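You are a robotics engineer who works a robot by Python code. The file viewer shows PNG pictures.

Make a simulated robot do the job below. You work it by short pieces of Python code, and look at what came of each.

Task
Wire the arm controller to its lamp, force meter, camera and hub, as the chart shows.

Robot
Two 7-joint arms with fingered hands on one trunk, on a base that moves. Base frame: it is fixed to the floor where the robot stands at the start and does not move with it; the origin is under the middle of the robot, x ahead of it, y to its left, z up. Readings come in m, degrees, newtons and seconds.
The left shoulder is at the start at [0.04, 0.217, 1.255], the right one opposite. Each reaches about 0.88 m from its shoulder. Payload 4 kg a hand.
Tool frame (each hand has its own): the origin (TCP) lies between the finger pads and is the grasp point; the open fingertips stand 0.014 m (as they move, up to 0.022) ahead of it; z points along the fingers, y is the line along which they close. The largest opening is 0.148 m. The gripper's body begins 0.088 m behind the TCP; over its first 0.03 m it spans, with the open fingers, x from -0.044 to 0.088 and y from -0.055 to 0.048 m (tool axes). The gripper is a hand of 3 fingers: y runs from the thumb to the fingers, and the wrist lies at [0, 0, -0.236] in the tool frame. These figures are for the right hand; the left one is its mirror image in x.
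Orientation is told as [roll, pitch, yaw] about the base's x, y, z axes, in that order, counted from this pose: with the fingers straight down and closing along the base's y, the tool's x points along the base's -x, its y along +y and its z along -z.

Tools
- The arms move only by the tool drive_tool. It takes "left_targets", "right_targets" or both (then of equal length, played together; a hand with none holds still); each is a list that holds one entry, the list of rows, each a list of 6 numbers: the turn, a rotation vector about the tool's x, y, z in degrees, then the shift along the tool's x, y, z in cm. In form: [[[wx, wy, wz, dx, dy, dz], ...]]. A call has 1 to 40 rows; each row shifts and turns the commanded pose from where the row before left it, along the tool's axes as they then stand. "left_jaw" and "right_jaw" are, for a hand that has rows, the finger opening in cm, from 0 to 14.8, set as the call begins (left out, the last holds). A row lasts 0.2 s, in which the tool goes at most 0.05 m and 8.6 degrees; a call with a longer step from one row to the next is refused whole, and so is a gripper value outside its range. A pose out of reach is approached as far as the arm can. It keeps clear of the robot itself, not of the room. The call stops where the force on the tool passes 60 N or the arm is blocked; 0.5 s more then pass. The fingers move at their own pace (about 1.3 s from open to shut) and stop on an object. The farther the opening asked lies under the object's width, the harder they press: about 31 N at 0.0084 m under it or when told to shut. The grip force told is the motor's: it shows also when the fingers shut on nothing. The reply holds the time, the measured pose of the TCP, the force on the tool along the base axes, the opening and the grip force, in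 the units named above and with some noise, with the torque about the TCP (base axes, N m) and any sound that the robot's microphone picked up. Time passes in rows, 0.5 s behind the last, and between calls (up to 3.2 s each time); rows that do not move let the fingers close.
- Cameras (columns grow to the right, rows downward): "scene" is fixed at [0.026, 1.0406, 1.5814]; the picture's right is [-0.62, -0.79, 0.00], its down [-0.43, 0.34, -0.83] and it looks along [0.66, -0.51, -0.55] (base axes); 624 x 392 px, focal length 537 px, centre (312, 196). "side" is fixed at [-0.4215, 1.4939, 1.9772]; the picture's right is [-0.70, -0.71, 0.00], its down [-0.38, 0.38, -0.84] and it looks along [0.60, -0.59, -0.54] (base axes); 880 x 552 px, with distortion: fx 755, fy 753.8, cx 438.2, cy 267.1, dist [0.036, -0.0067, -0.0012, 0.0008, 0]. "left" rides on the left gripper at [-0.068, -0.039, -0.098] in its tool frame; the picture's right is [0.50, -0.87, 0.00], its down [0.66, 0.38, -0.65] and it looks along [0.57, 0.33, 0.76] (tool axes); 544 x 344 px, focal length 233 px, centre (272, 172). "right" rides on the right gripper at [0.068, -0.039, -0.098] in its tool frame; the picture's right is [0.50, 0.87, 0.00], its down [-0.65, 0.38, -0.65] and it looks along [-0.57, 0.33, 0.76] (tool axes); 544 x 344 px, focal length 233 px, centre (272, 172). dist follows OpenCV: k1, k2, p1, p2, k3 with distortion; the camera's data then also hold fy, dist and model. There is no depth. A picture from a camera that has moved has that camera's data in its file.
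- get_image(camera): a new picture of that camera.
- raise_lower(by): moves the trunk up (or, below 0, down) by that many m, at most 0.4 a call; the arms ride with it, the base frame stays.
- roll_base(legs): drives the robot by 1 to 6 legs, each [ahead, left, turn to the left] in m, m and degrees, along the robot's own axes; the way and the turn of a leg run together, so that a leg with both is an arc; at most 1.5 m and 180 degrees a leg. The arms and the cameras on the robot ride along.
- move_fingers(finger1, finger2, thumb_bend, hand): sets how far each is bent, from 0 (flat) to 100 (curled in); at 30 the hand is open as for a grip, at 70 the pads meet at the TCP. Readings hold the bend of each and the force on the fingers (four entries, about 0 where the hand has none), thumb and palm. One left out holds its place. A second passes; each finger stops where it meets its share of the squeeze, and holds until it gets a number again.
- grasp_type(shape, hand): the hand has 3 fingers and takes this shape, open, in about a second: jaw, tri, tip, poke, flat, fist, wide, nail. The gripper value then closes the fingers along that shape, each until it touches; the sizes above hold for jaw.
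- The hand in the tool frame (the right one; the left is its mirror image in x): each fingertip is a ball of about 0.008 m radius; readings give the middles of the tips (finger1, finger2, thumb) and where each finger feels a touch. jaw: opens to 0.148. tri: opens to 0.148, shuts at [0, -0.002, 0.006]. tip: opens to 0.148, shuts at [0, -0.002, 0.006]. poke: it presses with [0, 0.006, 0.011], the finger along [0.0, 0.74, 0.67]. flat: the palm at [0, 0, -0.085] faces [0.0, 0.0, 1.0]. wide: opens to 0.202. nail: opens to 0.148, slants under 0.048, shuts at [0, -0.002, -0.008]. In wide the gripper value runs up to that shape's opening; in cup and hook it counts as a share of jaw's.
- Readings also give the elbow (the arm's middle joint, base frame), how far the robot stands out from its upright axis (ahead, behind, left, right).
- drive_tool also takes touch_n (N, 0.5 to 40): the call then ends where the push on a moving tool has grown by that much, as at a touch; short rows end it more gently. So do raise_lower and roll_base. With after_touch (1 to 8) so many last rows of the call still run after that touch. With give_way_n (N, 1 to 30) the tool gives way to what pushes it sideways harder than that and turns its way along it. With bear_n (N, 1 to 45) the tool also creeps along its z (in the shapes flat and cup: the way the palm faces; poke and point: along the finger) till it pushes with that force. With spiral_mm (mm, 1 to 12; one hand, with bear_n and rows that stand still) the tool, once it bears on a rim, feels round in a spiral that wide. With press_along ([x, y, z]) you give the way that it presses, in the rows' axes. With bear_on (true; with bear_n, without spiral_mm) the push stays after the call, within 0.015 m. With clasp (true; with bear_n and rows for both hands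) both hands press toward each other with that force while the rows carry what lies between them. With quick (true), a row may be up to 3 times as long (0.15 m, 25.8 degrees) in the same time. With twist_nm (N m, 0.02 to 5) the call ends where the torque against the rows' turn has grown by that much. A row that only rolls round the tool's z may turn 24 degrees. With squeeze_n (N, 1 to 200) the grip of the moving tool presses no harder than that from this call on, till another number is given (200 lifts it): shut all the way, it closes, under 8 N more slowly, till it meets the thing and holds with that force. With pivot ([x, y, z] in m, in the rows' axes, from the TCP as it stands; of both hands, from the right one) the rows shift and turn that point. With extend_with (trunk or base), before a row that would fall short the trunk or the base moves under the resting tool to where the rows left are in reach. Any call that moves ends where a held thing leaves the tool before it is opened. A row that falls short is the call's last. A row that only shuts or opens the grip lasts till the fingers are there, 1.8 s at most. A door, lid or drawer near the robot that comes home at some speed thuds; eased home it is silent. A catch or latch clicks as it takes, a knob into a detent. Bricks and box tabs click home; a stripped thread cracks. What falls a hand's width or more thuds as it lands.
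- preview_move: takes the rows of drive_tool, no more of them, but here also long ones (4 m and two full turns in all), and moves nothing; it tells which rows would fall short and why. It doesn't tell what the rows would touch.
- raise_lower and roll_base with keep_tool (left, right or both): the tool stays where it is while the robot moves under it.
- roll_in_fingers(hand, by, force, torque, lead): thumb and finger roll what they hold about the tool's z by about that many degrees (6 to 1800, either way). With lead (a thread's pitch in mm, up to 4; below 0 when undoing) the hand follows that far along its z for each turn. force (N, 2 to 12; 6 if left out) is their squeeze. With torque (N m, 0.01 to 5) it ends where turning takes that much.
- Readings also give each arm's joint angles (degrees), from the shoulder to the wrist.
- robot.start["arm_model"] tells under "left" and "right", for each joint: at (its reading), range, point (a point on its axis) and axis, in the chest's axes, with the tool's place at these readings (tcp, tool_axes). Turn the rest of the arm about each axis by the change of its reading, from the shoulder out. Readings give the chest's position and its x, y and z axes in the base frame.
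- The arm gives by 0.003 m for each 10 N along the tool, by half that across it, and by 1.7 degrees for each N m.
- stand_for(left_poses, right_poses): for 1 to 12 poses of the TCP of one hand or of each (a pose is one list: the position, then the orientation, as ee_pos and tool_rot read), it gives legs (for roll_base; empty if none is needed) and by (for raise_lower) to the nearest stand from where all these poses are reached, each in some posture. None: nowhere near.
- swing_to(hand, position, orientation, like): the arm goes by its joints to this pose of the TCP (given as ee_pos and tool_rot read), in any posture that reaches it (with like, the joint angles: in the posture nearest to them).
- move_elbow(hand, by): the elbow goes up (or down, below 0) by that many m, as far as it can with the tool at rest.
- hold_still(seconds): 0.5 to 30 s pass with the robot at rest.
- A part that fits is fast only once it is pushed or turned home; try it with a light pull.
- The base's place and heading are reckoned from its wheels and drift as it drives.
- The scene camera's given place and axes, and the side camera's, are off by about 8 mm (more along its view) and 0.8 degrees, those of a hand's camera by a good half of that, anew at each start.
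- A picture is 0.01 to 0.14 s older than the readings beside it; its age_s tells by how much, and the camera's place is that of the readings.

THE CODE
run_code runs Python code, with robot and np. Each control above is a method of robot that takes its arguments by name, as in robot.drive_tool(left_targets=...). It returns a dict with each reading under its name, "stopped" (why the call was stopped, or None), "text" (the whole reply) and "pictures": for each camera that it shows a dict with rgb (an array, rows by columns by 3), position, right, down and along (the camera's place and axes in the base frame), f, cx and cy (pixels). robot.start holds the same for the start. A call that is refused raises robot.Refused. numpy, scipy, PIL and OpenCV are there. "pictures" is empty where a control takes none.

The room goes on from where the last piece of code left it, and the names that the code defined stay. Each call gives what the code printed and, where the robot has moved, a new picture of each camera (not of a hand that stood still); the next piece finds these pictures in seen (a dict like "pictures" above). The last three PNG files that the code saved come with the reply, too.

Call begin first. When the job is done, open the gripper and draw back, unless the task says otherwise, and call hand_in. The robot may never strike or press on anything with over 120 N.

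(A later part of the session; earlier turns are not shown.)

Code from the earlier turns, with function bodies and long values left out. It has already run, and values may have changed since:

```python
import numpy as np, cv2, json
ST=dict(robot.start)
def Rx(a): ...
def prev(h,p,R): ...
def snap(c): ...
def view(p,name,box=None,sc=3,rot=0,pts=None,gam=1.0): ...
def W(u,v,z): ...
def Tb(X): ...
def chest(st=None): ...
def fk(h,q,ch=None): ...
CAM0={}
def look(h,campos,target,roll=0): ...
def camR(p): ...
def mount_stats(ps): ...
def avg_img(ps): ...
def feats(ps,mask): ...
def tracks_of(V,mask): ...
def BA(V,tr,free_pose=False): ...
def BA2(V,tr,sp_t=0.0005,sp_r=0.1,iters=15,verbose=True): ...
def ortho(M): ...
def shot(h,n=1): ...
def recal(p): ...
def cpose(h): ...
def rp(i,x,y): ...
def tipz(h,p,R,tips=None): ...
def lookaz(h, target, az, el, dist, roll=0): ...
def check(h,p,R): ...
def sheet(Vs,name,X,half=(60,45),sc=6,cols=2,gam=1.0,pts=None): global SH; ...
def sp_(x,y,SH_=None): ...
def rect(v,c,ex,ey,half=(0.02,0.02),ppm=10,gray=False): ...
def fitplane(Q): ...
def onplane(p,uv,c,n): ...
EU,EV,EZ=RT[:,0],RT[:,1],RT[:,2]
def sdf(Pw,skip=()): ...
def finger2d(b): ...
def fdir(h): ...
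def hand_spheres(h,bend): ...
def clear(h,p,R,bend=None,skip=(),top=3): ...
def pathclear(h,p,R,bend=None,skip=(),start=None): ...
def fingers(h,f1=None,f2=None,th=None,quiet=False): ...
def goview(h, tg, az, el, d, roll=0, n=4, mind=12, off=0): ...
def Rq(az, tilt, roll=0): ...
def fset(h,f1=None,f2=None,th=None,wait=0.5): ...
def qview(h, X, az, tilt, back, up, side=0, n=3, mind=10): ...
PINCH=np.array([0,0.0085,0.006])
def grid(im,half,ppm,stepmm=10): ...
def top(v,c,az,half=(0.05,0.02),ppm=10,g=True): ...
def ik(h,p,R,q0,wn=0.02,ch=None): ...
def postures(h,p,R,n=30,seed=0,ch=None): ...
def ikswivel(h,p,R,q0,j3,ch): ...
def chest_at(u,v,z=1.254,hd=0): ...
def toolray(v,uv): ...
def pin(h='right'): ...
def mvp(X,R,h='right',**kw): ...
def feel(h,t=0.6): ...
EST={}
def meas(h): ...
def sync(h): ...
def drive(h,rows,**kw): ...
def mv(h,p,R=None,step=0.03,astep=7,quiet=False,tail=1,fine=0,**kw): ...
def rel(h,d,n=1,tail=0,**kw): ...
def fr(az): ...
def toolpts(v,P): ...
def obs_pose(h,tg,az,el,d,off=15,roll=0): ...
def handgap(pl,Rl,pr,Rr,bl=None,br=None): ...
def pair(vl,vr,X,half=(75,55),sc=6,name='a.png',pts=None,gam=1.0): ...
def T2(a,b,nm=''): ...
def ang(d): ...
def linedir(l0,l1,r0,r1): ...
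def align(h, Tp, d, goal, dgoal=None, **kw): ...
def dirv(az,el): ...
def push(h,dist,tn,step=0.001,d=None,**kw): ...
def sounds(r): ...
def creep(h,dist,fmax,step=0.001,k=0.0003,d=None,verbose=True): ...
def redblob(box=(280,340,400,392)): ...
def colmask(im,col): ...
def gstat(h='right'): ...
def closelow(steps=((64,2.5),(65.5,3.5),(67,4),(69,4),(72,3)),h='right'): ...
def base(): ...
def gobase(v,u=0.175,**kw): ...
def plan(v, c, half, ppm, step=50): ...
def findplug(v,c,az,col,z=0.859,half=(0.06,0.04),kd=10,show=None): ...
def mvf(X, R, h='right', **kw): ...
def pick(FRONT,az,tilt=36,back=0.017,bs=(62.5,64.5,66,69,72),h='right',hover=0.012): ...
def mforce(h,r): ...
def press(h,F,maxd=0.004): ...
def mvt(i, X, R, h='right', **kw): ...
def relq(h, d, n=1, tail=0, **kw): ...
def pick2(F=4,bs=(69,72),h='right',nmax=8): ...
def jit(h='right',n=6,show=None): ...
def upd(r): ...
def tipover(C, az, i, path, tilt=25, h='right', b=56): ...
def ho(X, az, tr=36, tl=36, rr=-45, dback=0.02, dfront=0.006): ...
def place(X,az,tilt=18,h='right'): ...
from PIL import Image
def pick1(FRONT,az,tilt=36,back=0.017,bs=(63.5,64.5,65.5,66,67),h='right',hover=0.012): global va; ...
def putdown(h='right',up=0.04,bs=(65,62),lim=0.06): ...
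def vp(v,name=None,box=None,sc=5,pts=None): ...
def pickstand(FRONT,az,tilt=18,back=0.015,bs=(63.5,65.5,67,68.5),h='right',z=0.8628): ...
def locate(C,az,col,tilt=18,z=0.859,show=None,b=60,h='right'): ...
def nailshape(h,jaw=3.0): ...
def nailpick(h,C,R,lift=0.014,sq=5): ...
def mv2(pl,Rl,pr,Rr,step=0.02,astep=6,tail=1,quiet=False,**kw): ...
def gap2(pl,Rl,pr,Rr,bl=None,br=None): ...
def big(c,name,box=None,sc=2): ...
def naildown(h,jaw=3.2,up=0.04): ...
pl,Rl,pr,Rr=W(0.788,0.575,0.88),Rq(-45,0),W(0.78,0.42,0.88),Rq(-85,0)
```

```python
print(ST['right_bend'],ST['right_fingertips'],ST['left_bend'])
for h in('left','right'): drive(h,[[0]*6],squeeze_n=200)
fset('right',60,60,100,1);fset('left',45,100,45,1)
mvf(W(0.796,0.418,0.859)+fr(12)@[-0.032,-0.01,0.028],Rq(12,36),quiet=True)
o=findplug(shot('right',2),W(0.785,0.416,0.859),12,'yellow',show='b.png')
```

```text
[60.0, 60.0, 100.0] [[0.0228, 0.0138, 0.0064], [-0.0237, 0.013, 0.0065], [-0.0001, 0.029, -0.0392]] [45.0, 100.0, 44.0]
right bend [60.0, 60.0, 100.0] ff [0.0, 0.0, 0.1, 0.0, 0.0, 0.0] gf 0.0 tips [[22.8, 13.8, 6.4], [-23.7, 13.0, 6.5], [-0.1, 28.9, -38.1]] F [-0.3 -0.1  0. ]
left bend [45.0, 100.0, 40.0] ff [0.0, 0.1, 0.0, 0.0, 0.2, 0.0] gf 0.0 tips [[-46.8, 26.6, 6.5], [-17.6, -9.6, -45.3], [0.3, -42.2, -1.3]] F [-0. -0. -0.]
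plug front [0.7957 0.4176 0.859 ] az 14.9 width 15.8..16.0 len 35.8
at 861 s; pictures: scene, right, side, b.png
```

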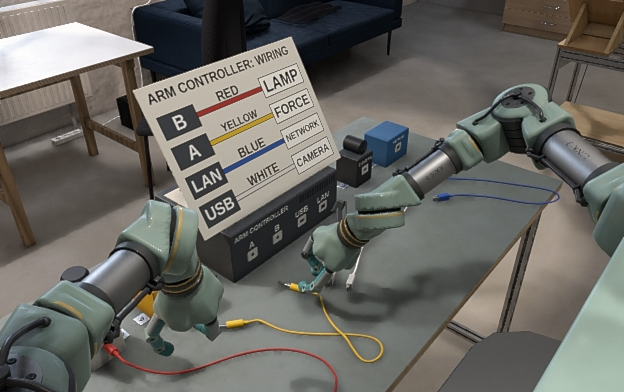

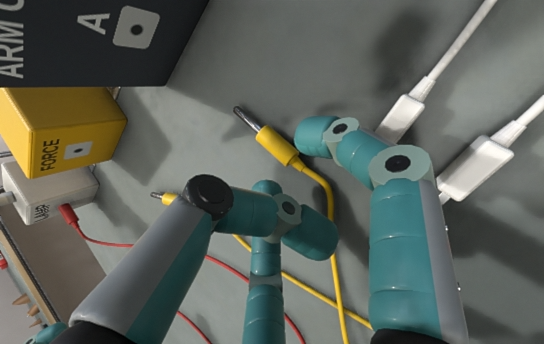

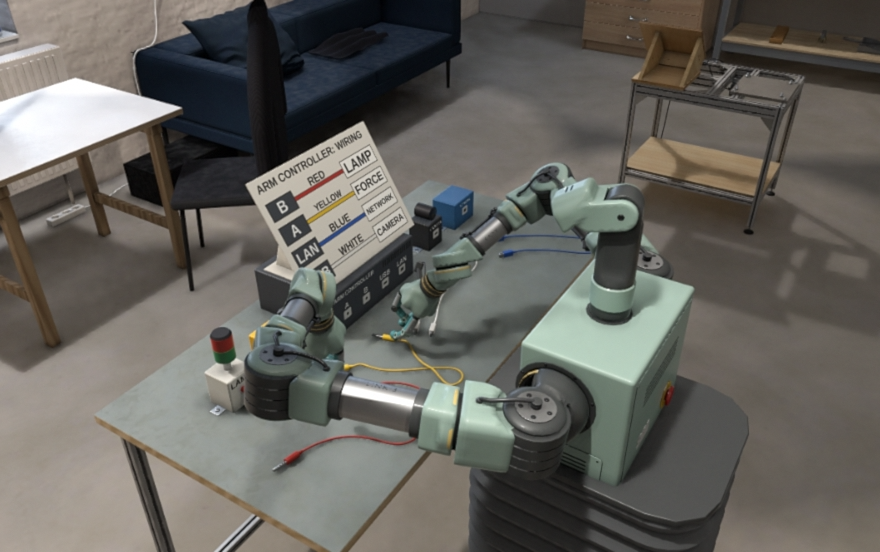

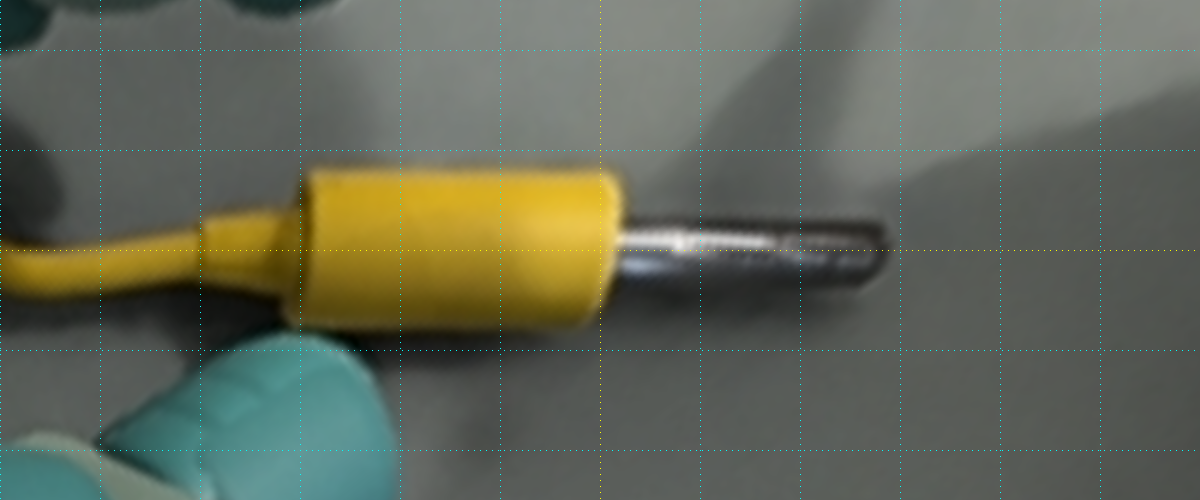

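```python
ok=pick1(o[0],o[1],36,back=0.016)
if ok and min(ST['right_finger forces'][:2])>1: print(pick2(2.5,bs=()))
```

```text
touch [0.7804 0.413  0.8604] True  ff [0.6, 0.0] tips [[18.1, 11.3, 5.7], [-17.8, 9.7, 5.3]] 
64.5 [ 0.3 -0.1 -0.1]  ff [0.0, 0.0] tips [[16.2, 8.7, 6.5], [-17.3, 10.3, 5.6]] 
65.5 [ 0.1 -0.  -0.1]  ff [0.0, 0.1] tips [[14.2, 8.8, 5.9], [-15.0, 8.9, 6.7]] 
66 [ 0.1  0.1 -0. ]  ff [0.2, 0.1] tips [[13.7, 7.8, 5.5], [-13.9, 8.4, 6.7]] 
67 [ 0.   0.1 -0.1]  ff [3.3, 3.2] tips [[11.0, 6.7, 5.5], [-11.5, 6.0, 6.4]] contact dz mm [-2.  -2.1]
Fz 0.0  ff [2.7, 2.6] tips [[11.0, 6.7, 5.5], [-11.5, 6.0, 6.4]] contact dz mm [-2. -3.]
Fz 1.3  ff [3.5, 3.6] tips [[10.3, 5.3, 4.7], [-11.5, 6.0, 6.4]] contact dz mm [-2.5 -2.5]
Fz 1.4  ff [3.1, 3.4] tips [[10.3, 5.3, 4.7], [-11.5, 6.0, 6.4]] contact dz mm [-2.9 -2. ]
Fz 3.3  ff [4.3, 4.1] tips [[10.3, 5.3, 4.7], [-12.6, 5.3, 4.6]] contact dz mm [-2.5 -3.6]
lifted  ff [1.7, 1.7] tips [[13.5, 11.4, 6.7], [-13.3, 9.3, 7.5]] contact dz mm [-2.2 -2.1]
False
at 879 s; pictures: scene, right, side, pick.png
```

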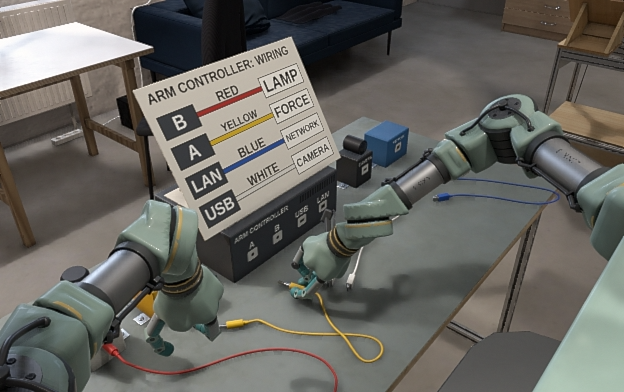

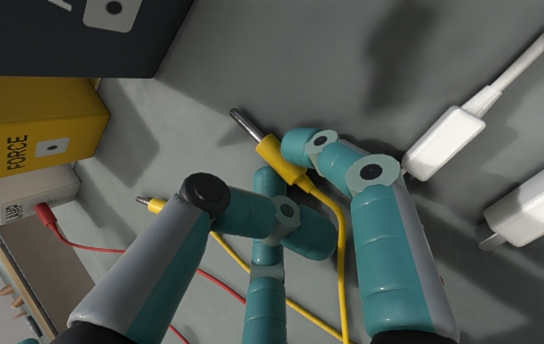

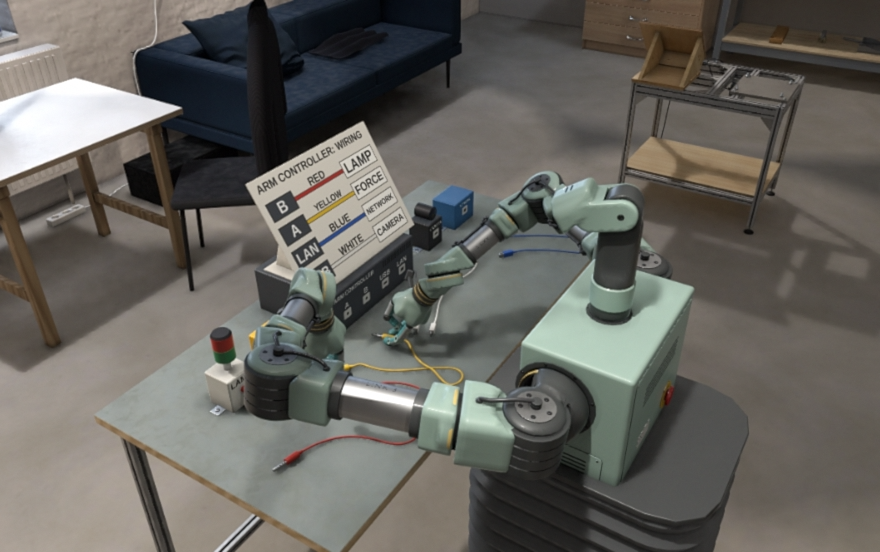

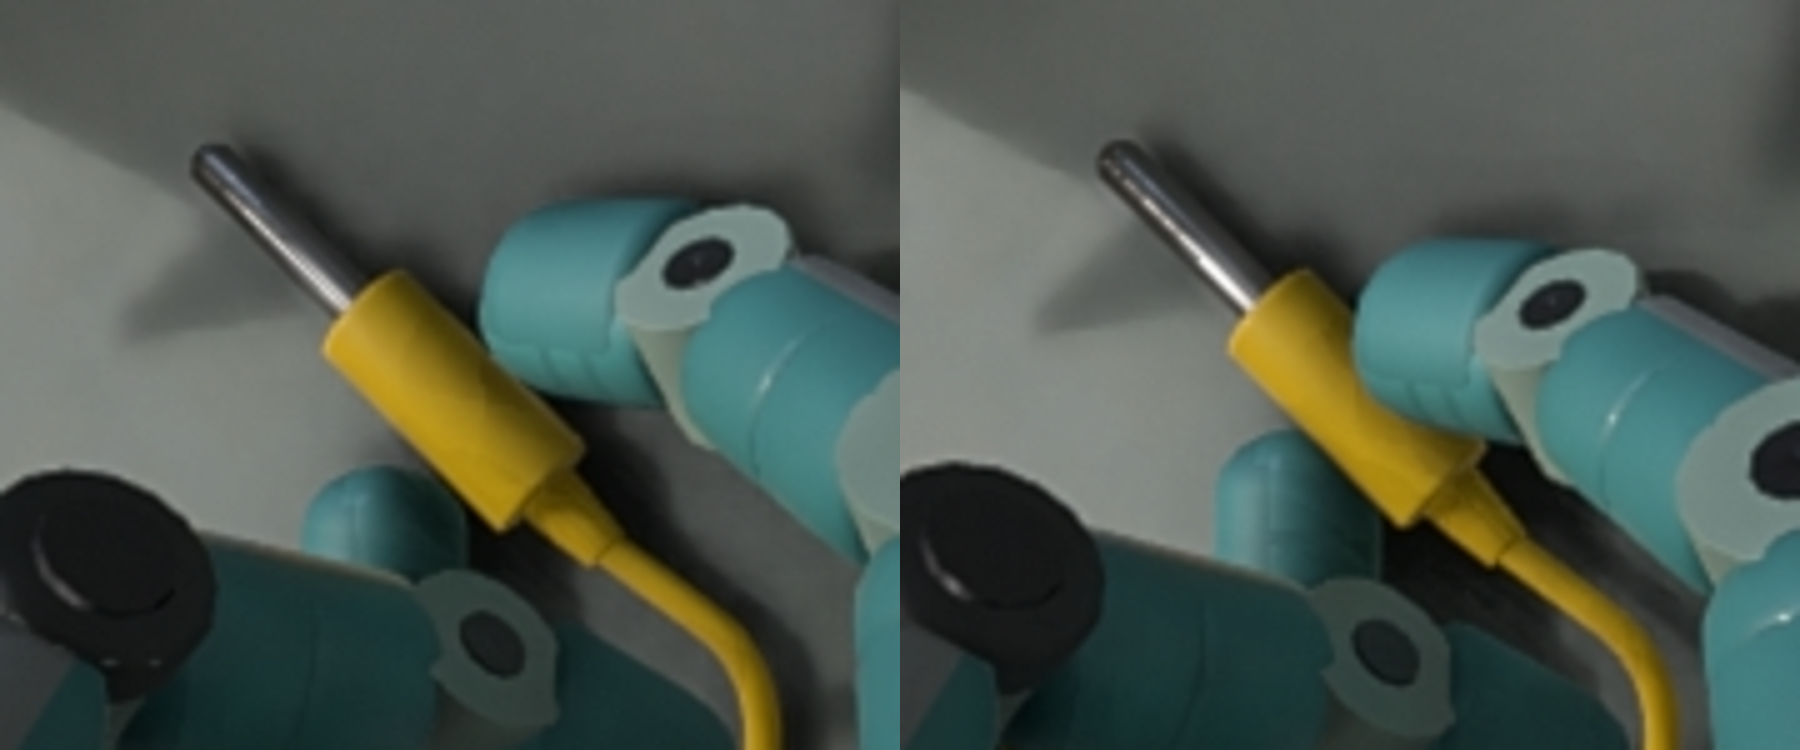

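```python
print(feel('right').round(1),Tb(pin()[0]),end='');gstat()
va=shot('right',2)
relq('right',[0,0,0.006],4,tail=2);print(feel('right').round(1),Tb(pin()[0]),end='');gstat()
Image.fromarray(np.hstack([vp(va),vp(shot('right',2))])).save('pick.png');print(jit())
```

```text
[ 0.4 -0.1 -0.2] [0.7805 0.4132 0.8665]  ff [1.5, 1.7] tips [[13.5, 11.4, 6.7], [-13.3, 9.3, 7.5]] contact dz mm [-1.9 -2.2]
[-0.  -0.2  0.1] [0.7802 0.4139 0.8706]  ff [1.7, 1.8] tips [[13.5, 11.4, 6.7], [-13.3, 9.3, 7.5]] contact dz mm [-1.5 -2.5]
jit f1 0.6 f2 0.6 th 0.7
at 882 s; pictures: scene, right, side, pick.png
```

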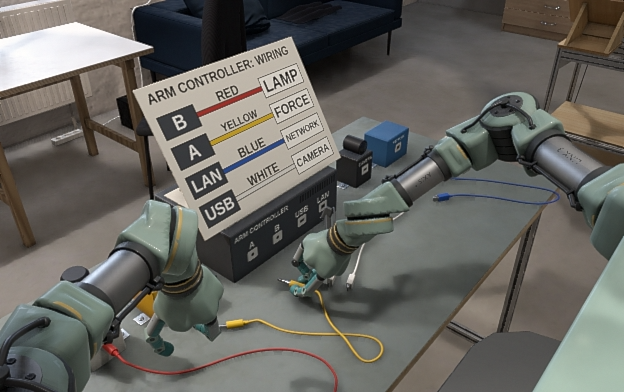

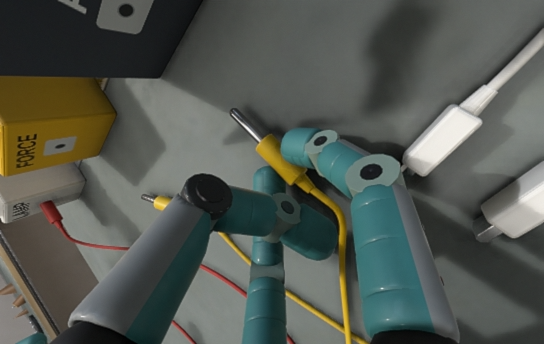

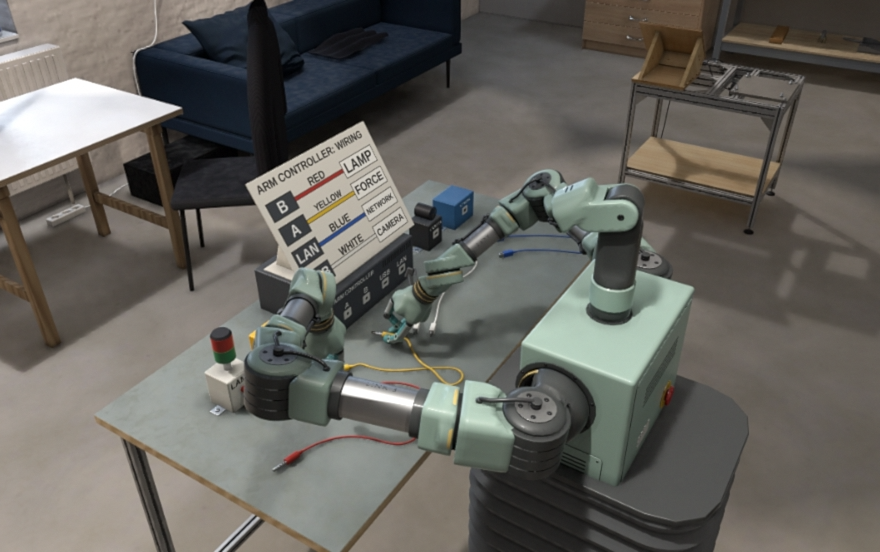

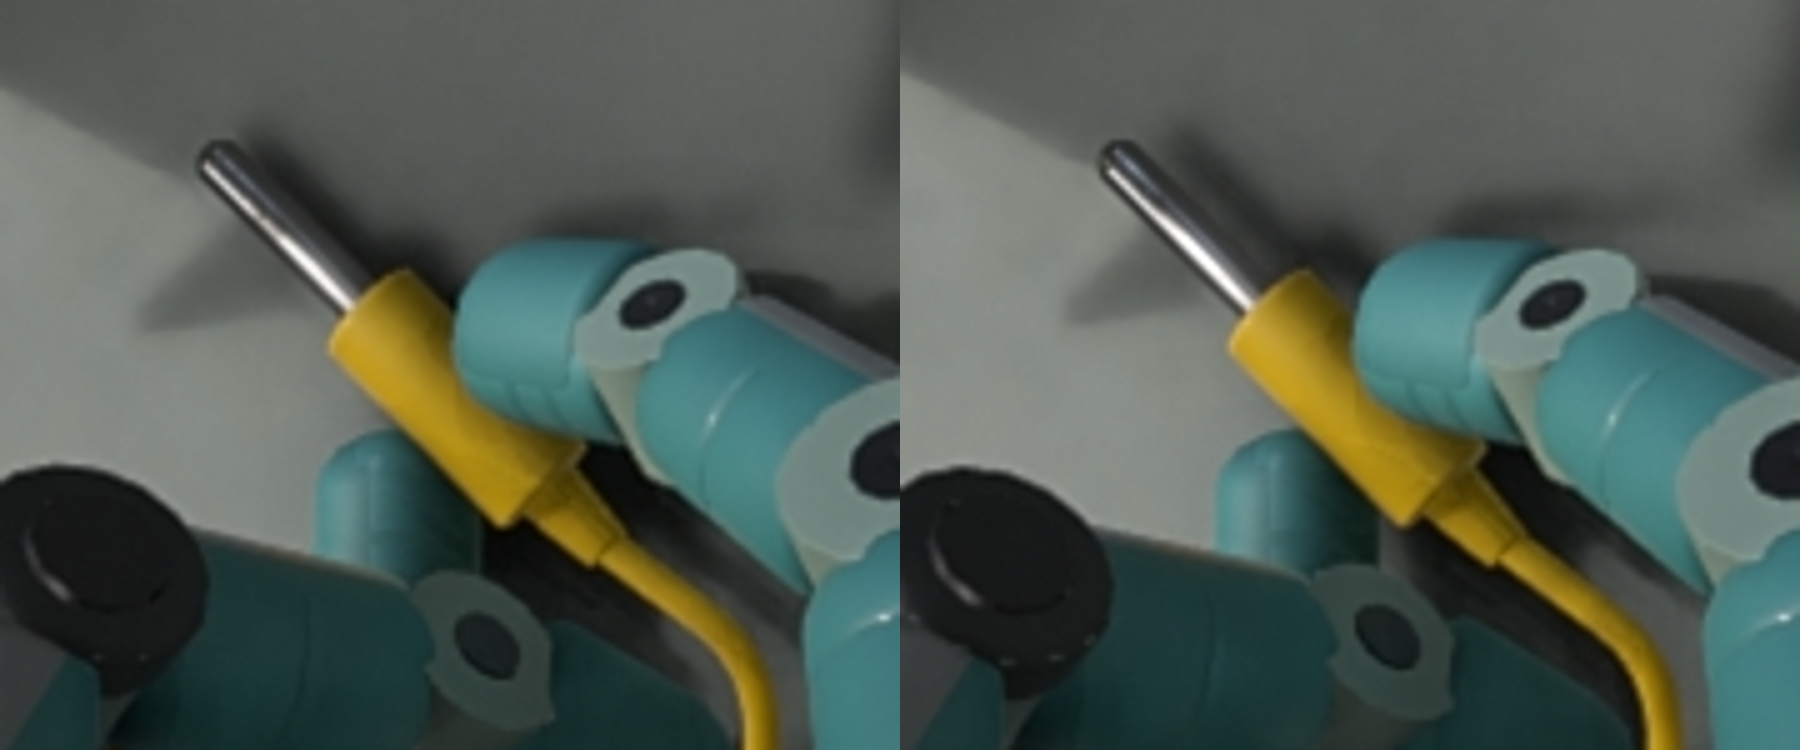

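```python
S=W(0.893,0.428,0.897)
R=Rq(0,36);X=S-EU*0.060+[0,0,0.003]
pl,Rl=obs_pose('left',S-EU*0.02,-62,12,0.23,off=20)
print(clear('right',X-R@PINCH,R),clear('left',pl,Rl),pathclear('left',pl,Rl),handgap(pl,Rl,X-R@PINCH,R),check('left',pl,Rl),check('right',X-R@PINCH,R))
relq('right',[0,0,0.025],5)
mvp(X,R,step=0.008,astep=2.5);gstat()
print(Tb(pl),Tb(pl+Rl@CAM0['left'][0]))
```

```text
[('table/f1', 40.9), ('table/f2', 40.9), ('ctrl/th', 49.4)] [('force/th', 39.8), ('chart/th', 66.1), ('table/th', 68.0)] ('force/th', 37.7) 15 every row is in reach every row is in reach
right t 885.7 uvz [0.8366 0.4289 0.9094] F [ 0.4  0.3 -0.6] err mm [ 0.3  0.9 -0.4] deg [-0.2  0.   0.1] stop None
  ff [1.7, 1.7] tips [[13.5, 11.4, 6.7], [-13.3, 9.3, 7.5]] contact dz mm [-2.4 -2.2]
[0.823  0.5161 0.9567] [0.7674 0.6266 0.9448]
at 886 s; pictures: scene, right, side
```

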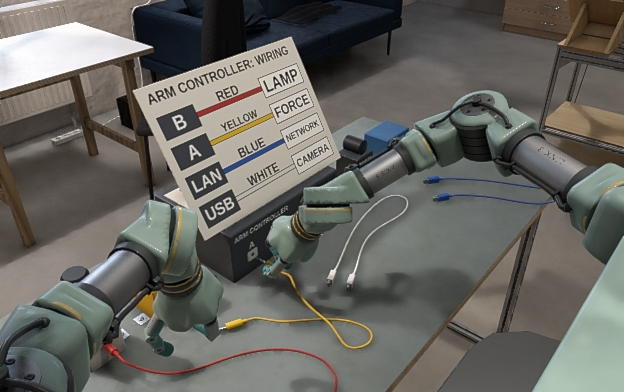

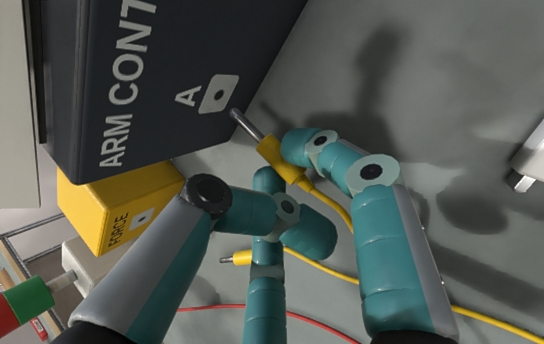

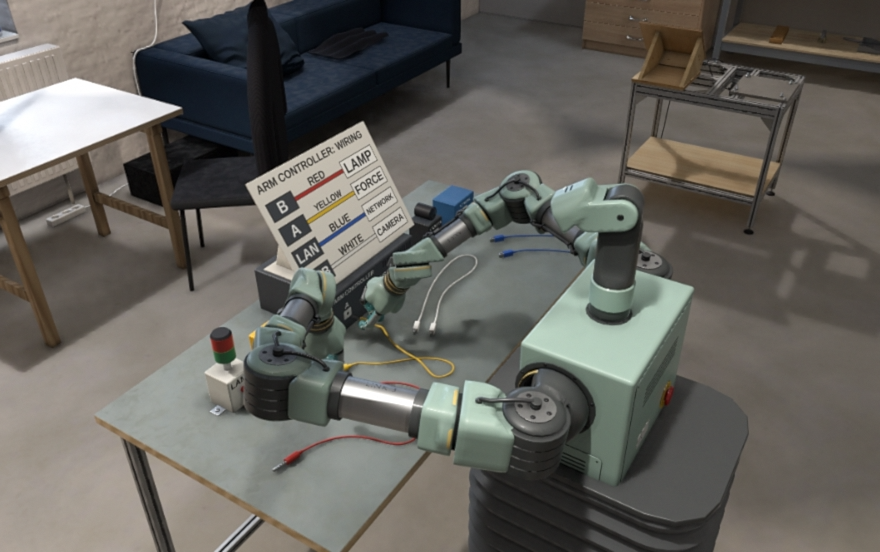

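```python
pl,Rl=obs_pose('left',S-EU*0.02,-64,12,0.245,off=20)
print(clear('left',pl,Rl),pathclear('left',pl,Rl),gap2(pl,Rl,*EST['right']),check('left',pl,Rl))
if gap2(pl,Rl,*EST['right'])>15:
    mv('left',pl,Rl)
    upd(robot.hold_still(seconds=0.5))
    vl=shot('left',4);vr=shot('right',4);pair(vl,vr,S-EU*0.025)
```

```text
[('force/th', 38.9), ('table/th', 71.2), ('chart/th', 72.0)] ('force/th', 38.8) 31 every row is in reach
left t 889.8 uvz [0.8176 0.5321 0.9606] F [ 0.7  0.2 -0.4] err mm [-2.   1.2  0.8] deg [-0.1  0.1  0. ] stop None
at 890 s; pictures: scene, left, side, a.png
```

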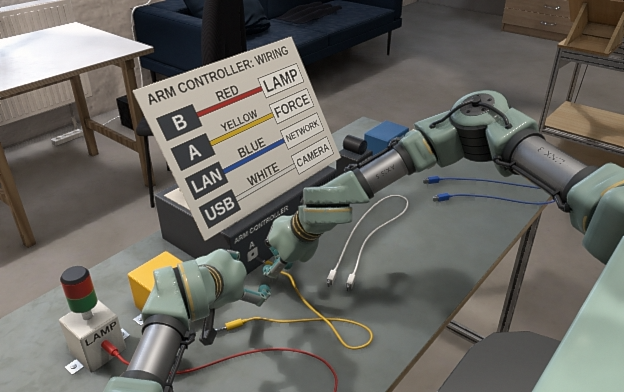

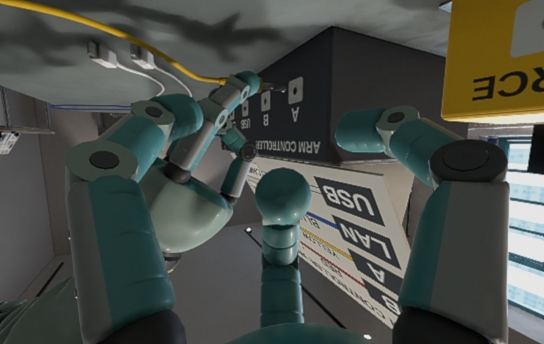

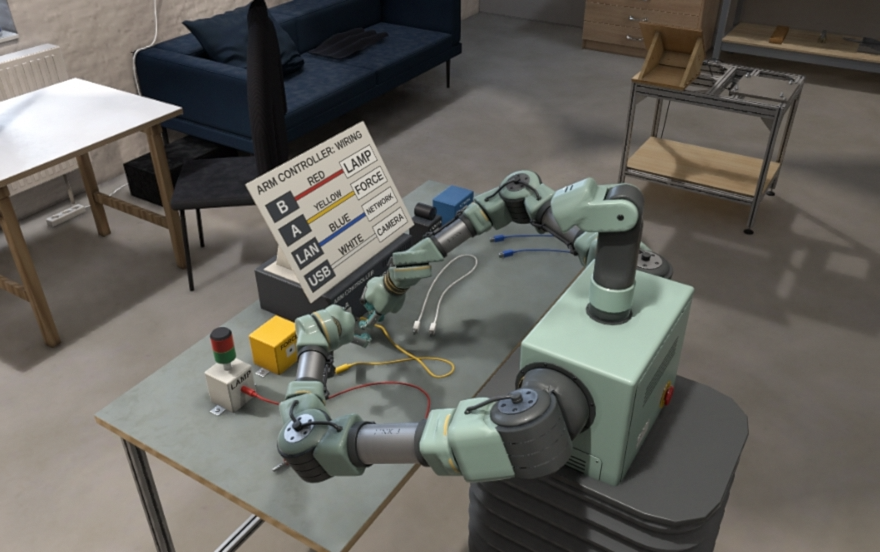

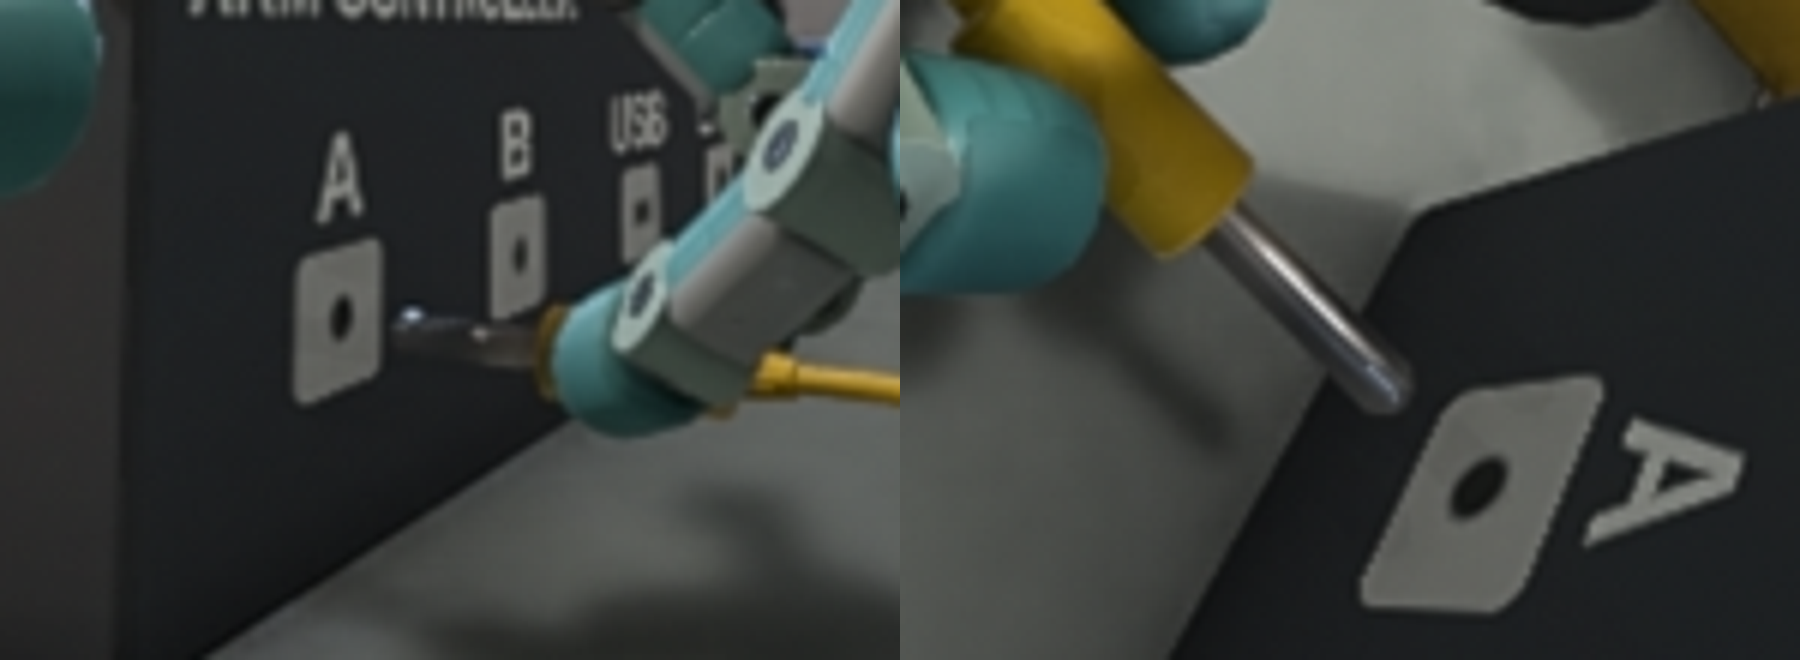

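```python
pair(vl,vr,S-EU*0.03,half=(50,45),sc=9,gam=0.6)
```

```text
at 890 s; pictures: a.png
```

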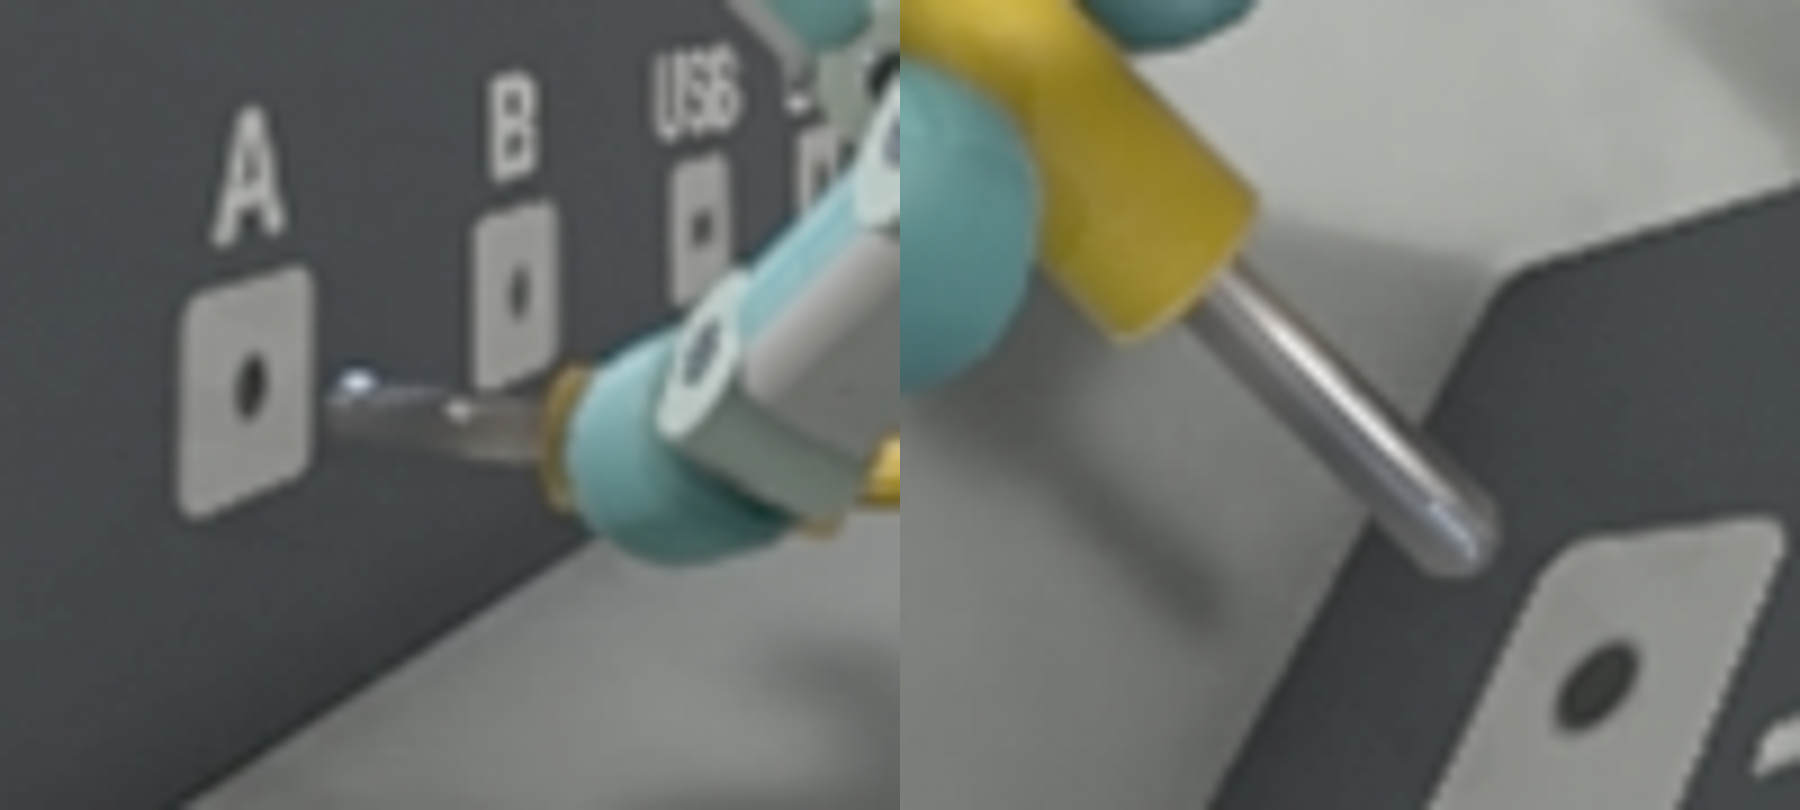

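```python
H=T2((250,388),(1597,688),'hole');Tp=T2((355,405),(1455,532),'tip ball');Fp=T2((572,438),(1187,268),'front')
print(ang(Tp-Fp),np.linalg.norm(Tp-Fp),ang(linedir((355,405),(572,438),(1455,532),(1187,268))))
print('tip-hole mm',Tb(Tp-H)*1000,'pinch',Tb(pin()[0]))
```

```text
hole [0.8902 0.426  0.8961] [-0.23 -0.2  -0.17 -0.02]
tip ball [0.8753 0.4274 0.8957] [-0.4  -0.3  -0.29 -0.05]
front [0.8489 0.4279 0.8952] [-0. -0. -0. -0.]
[-1.2  1.2] 0.026359065118898916 [-1.7  1.5]
tip-hole mm [-14.8962   1.3553  -0.3411] pinch [0.8335 0.4288 0.8989]
at 890 s; pictures: none, as the robot has not moved
```

```python
p,R=align('right',Tp,dirv(-1.4,1.3),H-EU*0.007)
mv('right',p,R,step=0.003,astep=1,tail=2);gstat()
vl=shot('left',4);vr=shot('right',4);pair(vl,vr,H-EU*0.02,half=(50,45),sc=9,gam=0.6)
```

```text
right t 891.4 uvz [0.8453 0.4268 0.9107] F [-0.2  0.1  0.6] err mm [ 0.7  0.8 -0.3] deg [ 0.1 -0.2  0.1] stop None
  ff [1.6, 1.7] tips [[13.5, 11.4, 6.7], [-13.3, 9.3, 7.5]] contact dz mm [-2.1 -2.9]
at 892 s; pictures: scene, right, side, a.png
```

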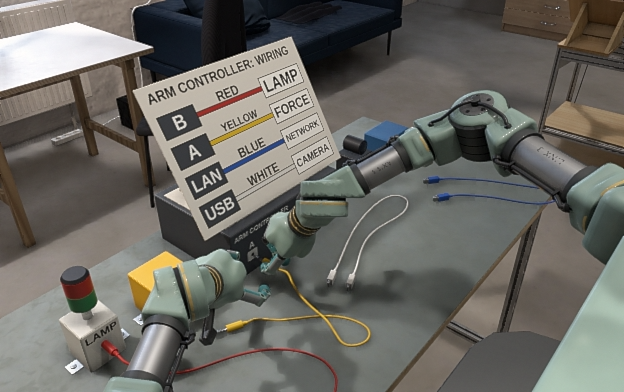

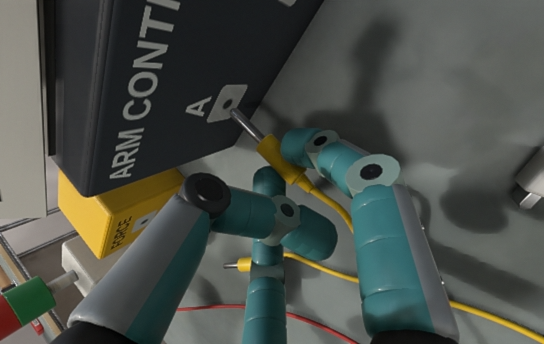

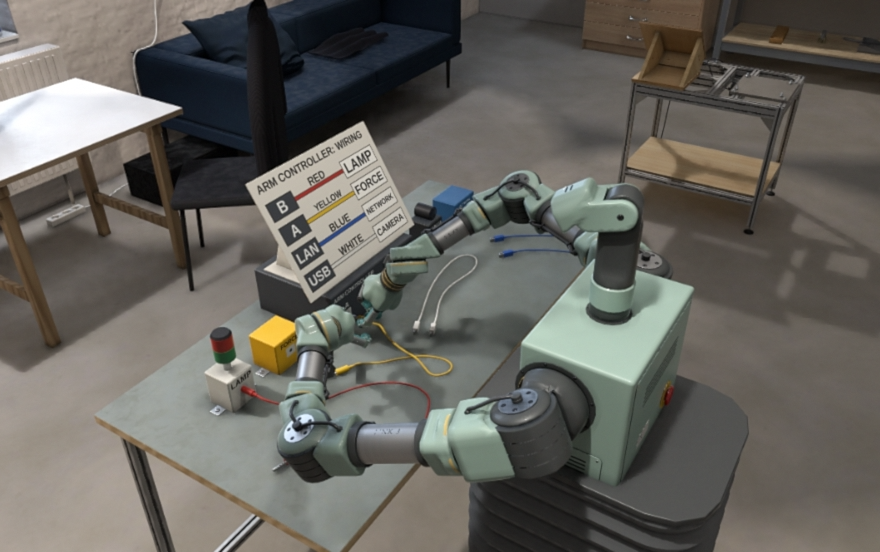

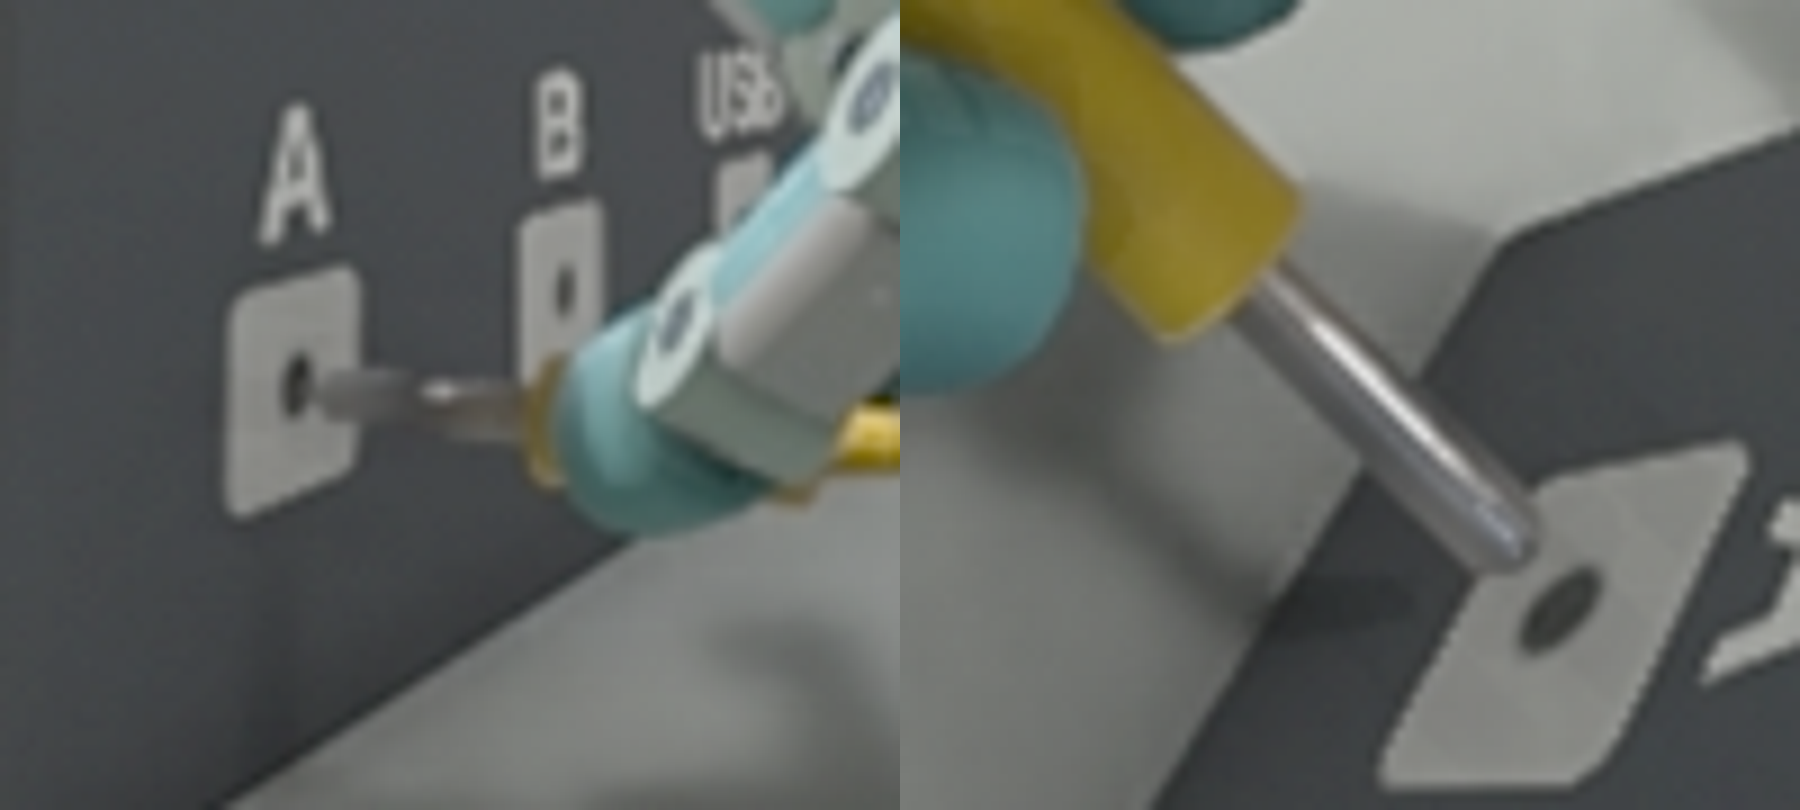

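```python
H=T2((297,385),(1561,612),'hole');Tp=T2((341,394),(1498,532),'tip ball');Fp=T2((550,420),(1231,268),'front')
e=Tb(Tp-H);print(ang(Tp-Fp),'tip-hole mm',e*1000)
rel('right',W(0,-e[1],-e[2]),1,tail=2)
P0=pin()[0]
r=push('right',-e[0]+0.006,1.5)
print(Tb(pin()[0]-P0))
vl=shot('left',3);vr=shot('right',3);pair(vl,vr,H-EU*0.02,half=(50,45),sc=9,gam=0.6)
```

```text
hole [0.8908 0.4257 0.8965] [0.22 0.17 0.16 0.02]
tip ball [0.884  0.4269 0.8963] [0.1  0.07 0.07 0.01]
front [0.8578 0.427  0.896 ] [0.35 0.17 0.23 0.07]
[-0.2  0.5] tip-hole mm [-6.8038  1.1966 -0.269 ]
moved [13.4  0.6 -0.6] F [-0.  -0.2 -0.1] ff [1.6, 1.8] tips [[13.5, 11.4, 6.7], [-13.3, 9.3, 7.5]]  []
[ 0.0145  0.0003 -0.0004]
at 897 s; pictures: scene, right, side, a.png
```

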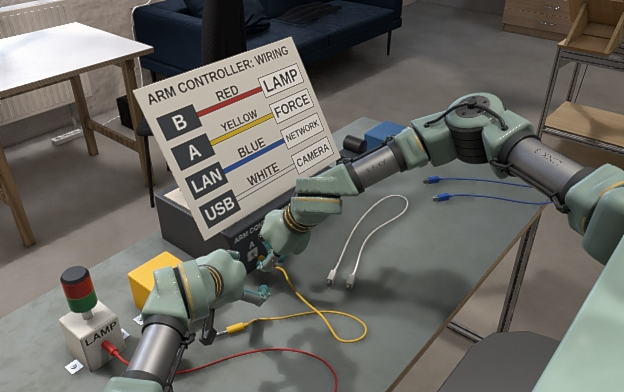

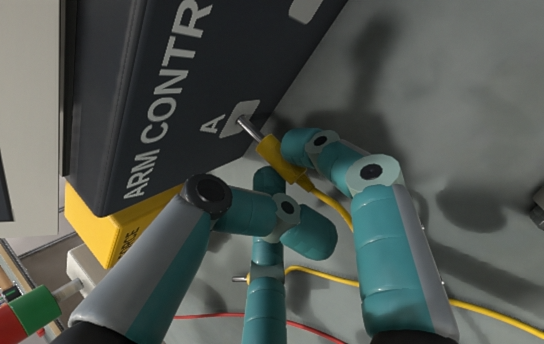

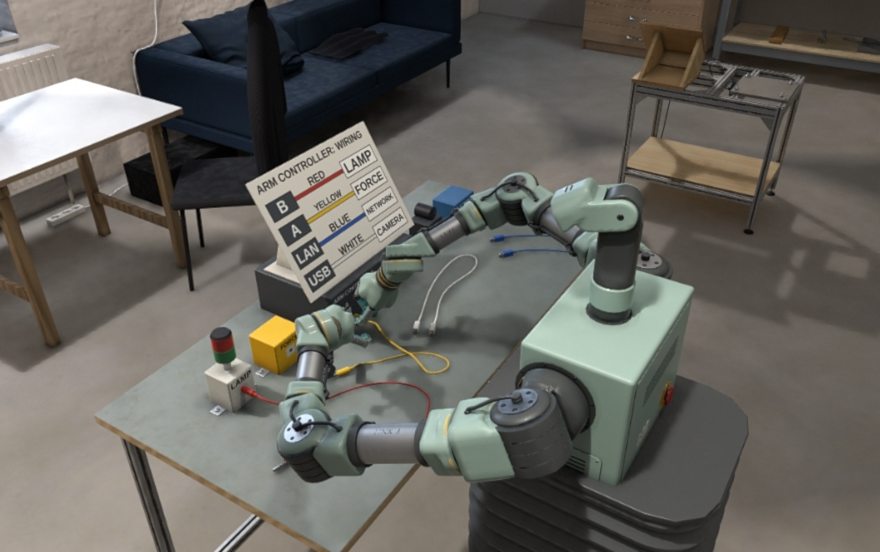

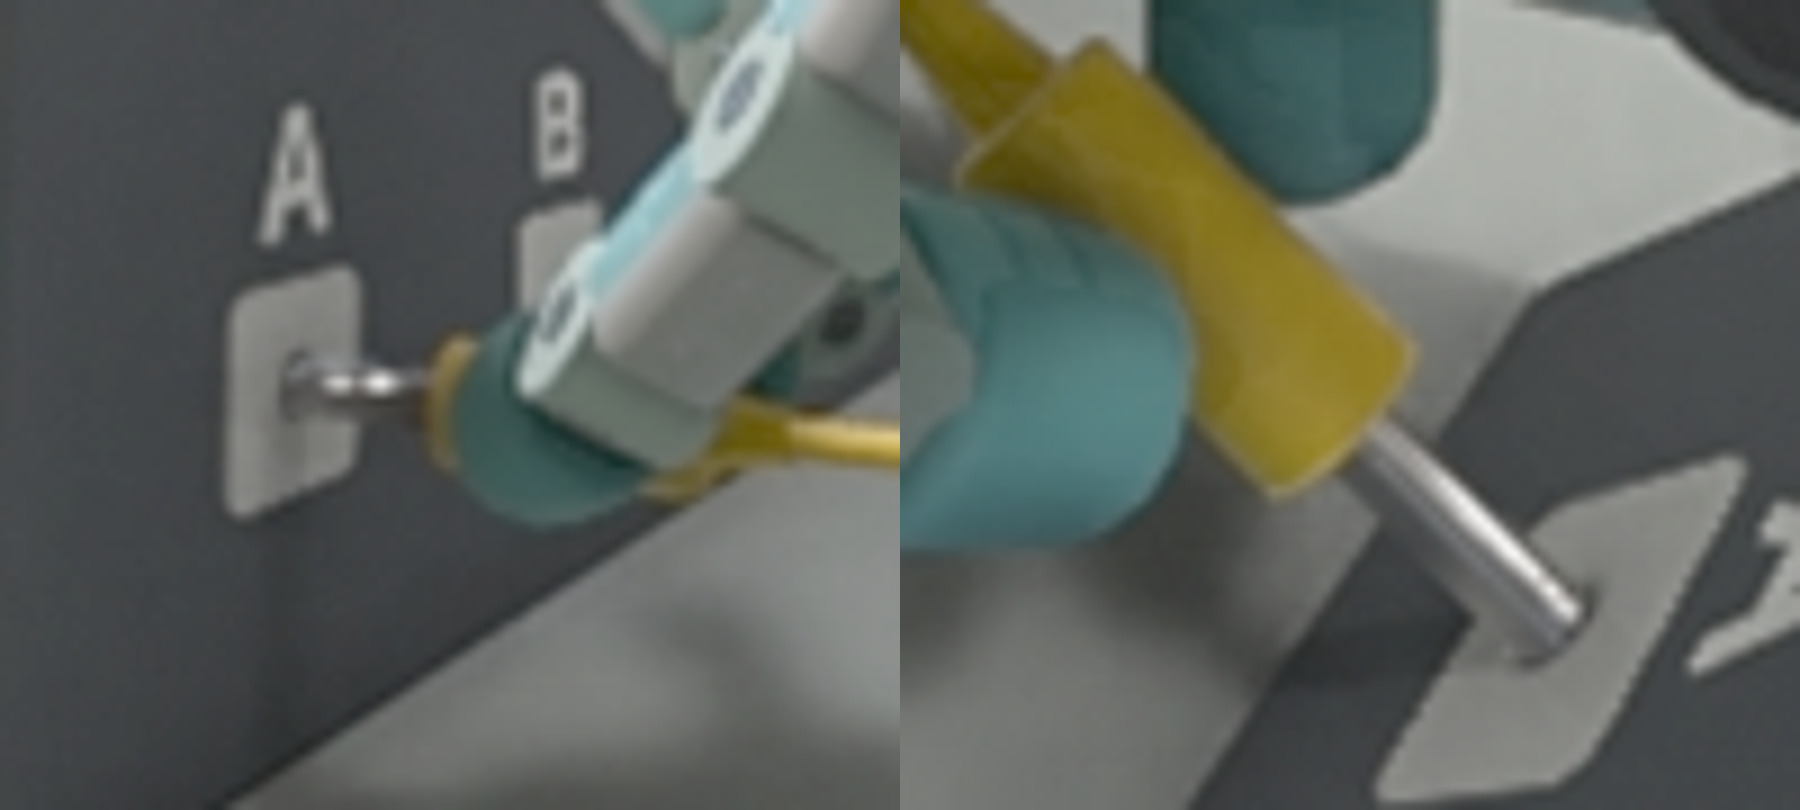

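```python
r=push('right',0.005,1.5)
for b in(68,69.5,72,75): fingers('right',b,b,quiet=True);print(b,feel('right',0.5).round(1),end='');gstat()
print(Tb(pin()[0]),clear('right',*cpose('right')))
log=creep('right',0.008,9)
print(Tb(pin()[0]))
vl=shot('left',3);vr=shot('right',3);pair(vl,vr,H-EU*0.02,half=(50,45),sc=9,gam=0.6)
```

```text
moved [4.6 0.3 1.1] F [-1.2  0.2  0.2] ff [1.3, 1.4] tips [[12.5, 11.8, 6.8], [-12.4, 9.4, 6.8]]  []
68 [-0.6  0.3  0.2]  ff [2.4, 2.2] tips [[10.8, 2.4, 5.4], [-10.6, 4.9, 5.7]] contact dz mm [-9.  -7.5]
69.5 [0.1 0.5 0.9]  ff [2.7, 0.0] tips [[5.3, 3.0, 5.6], [-8.8, 5.0, 5.8]] 
72 [-0.3 -0.3  1.2]  ff [0.1, 0.0] tips [[5.8, 1.9, 3.4], [-6.7, 2.4, 5.3]] 
75 [ 0.3 -0.1 -0.4]  ff [0.0, 0.0] tips [[4.1, 0.3, 3.1], [-6.0, 0.1, 3.5]] 
[0.8607 0.4241 0.9009] [('ctrl/th', 20.3), ('ctrl/f1', 21.1), ('ctrl/f2', 21.4)]
1.0 [-0.2 -0.2 -0.2] [0.0, 0.0] [-0.9  0.2  3.3]  
[0.8606 0.4254 0.8993]
at 910 s; pictures: scene, right, side, a.png
```

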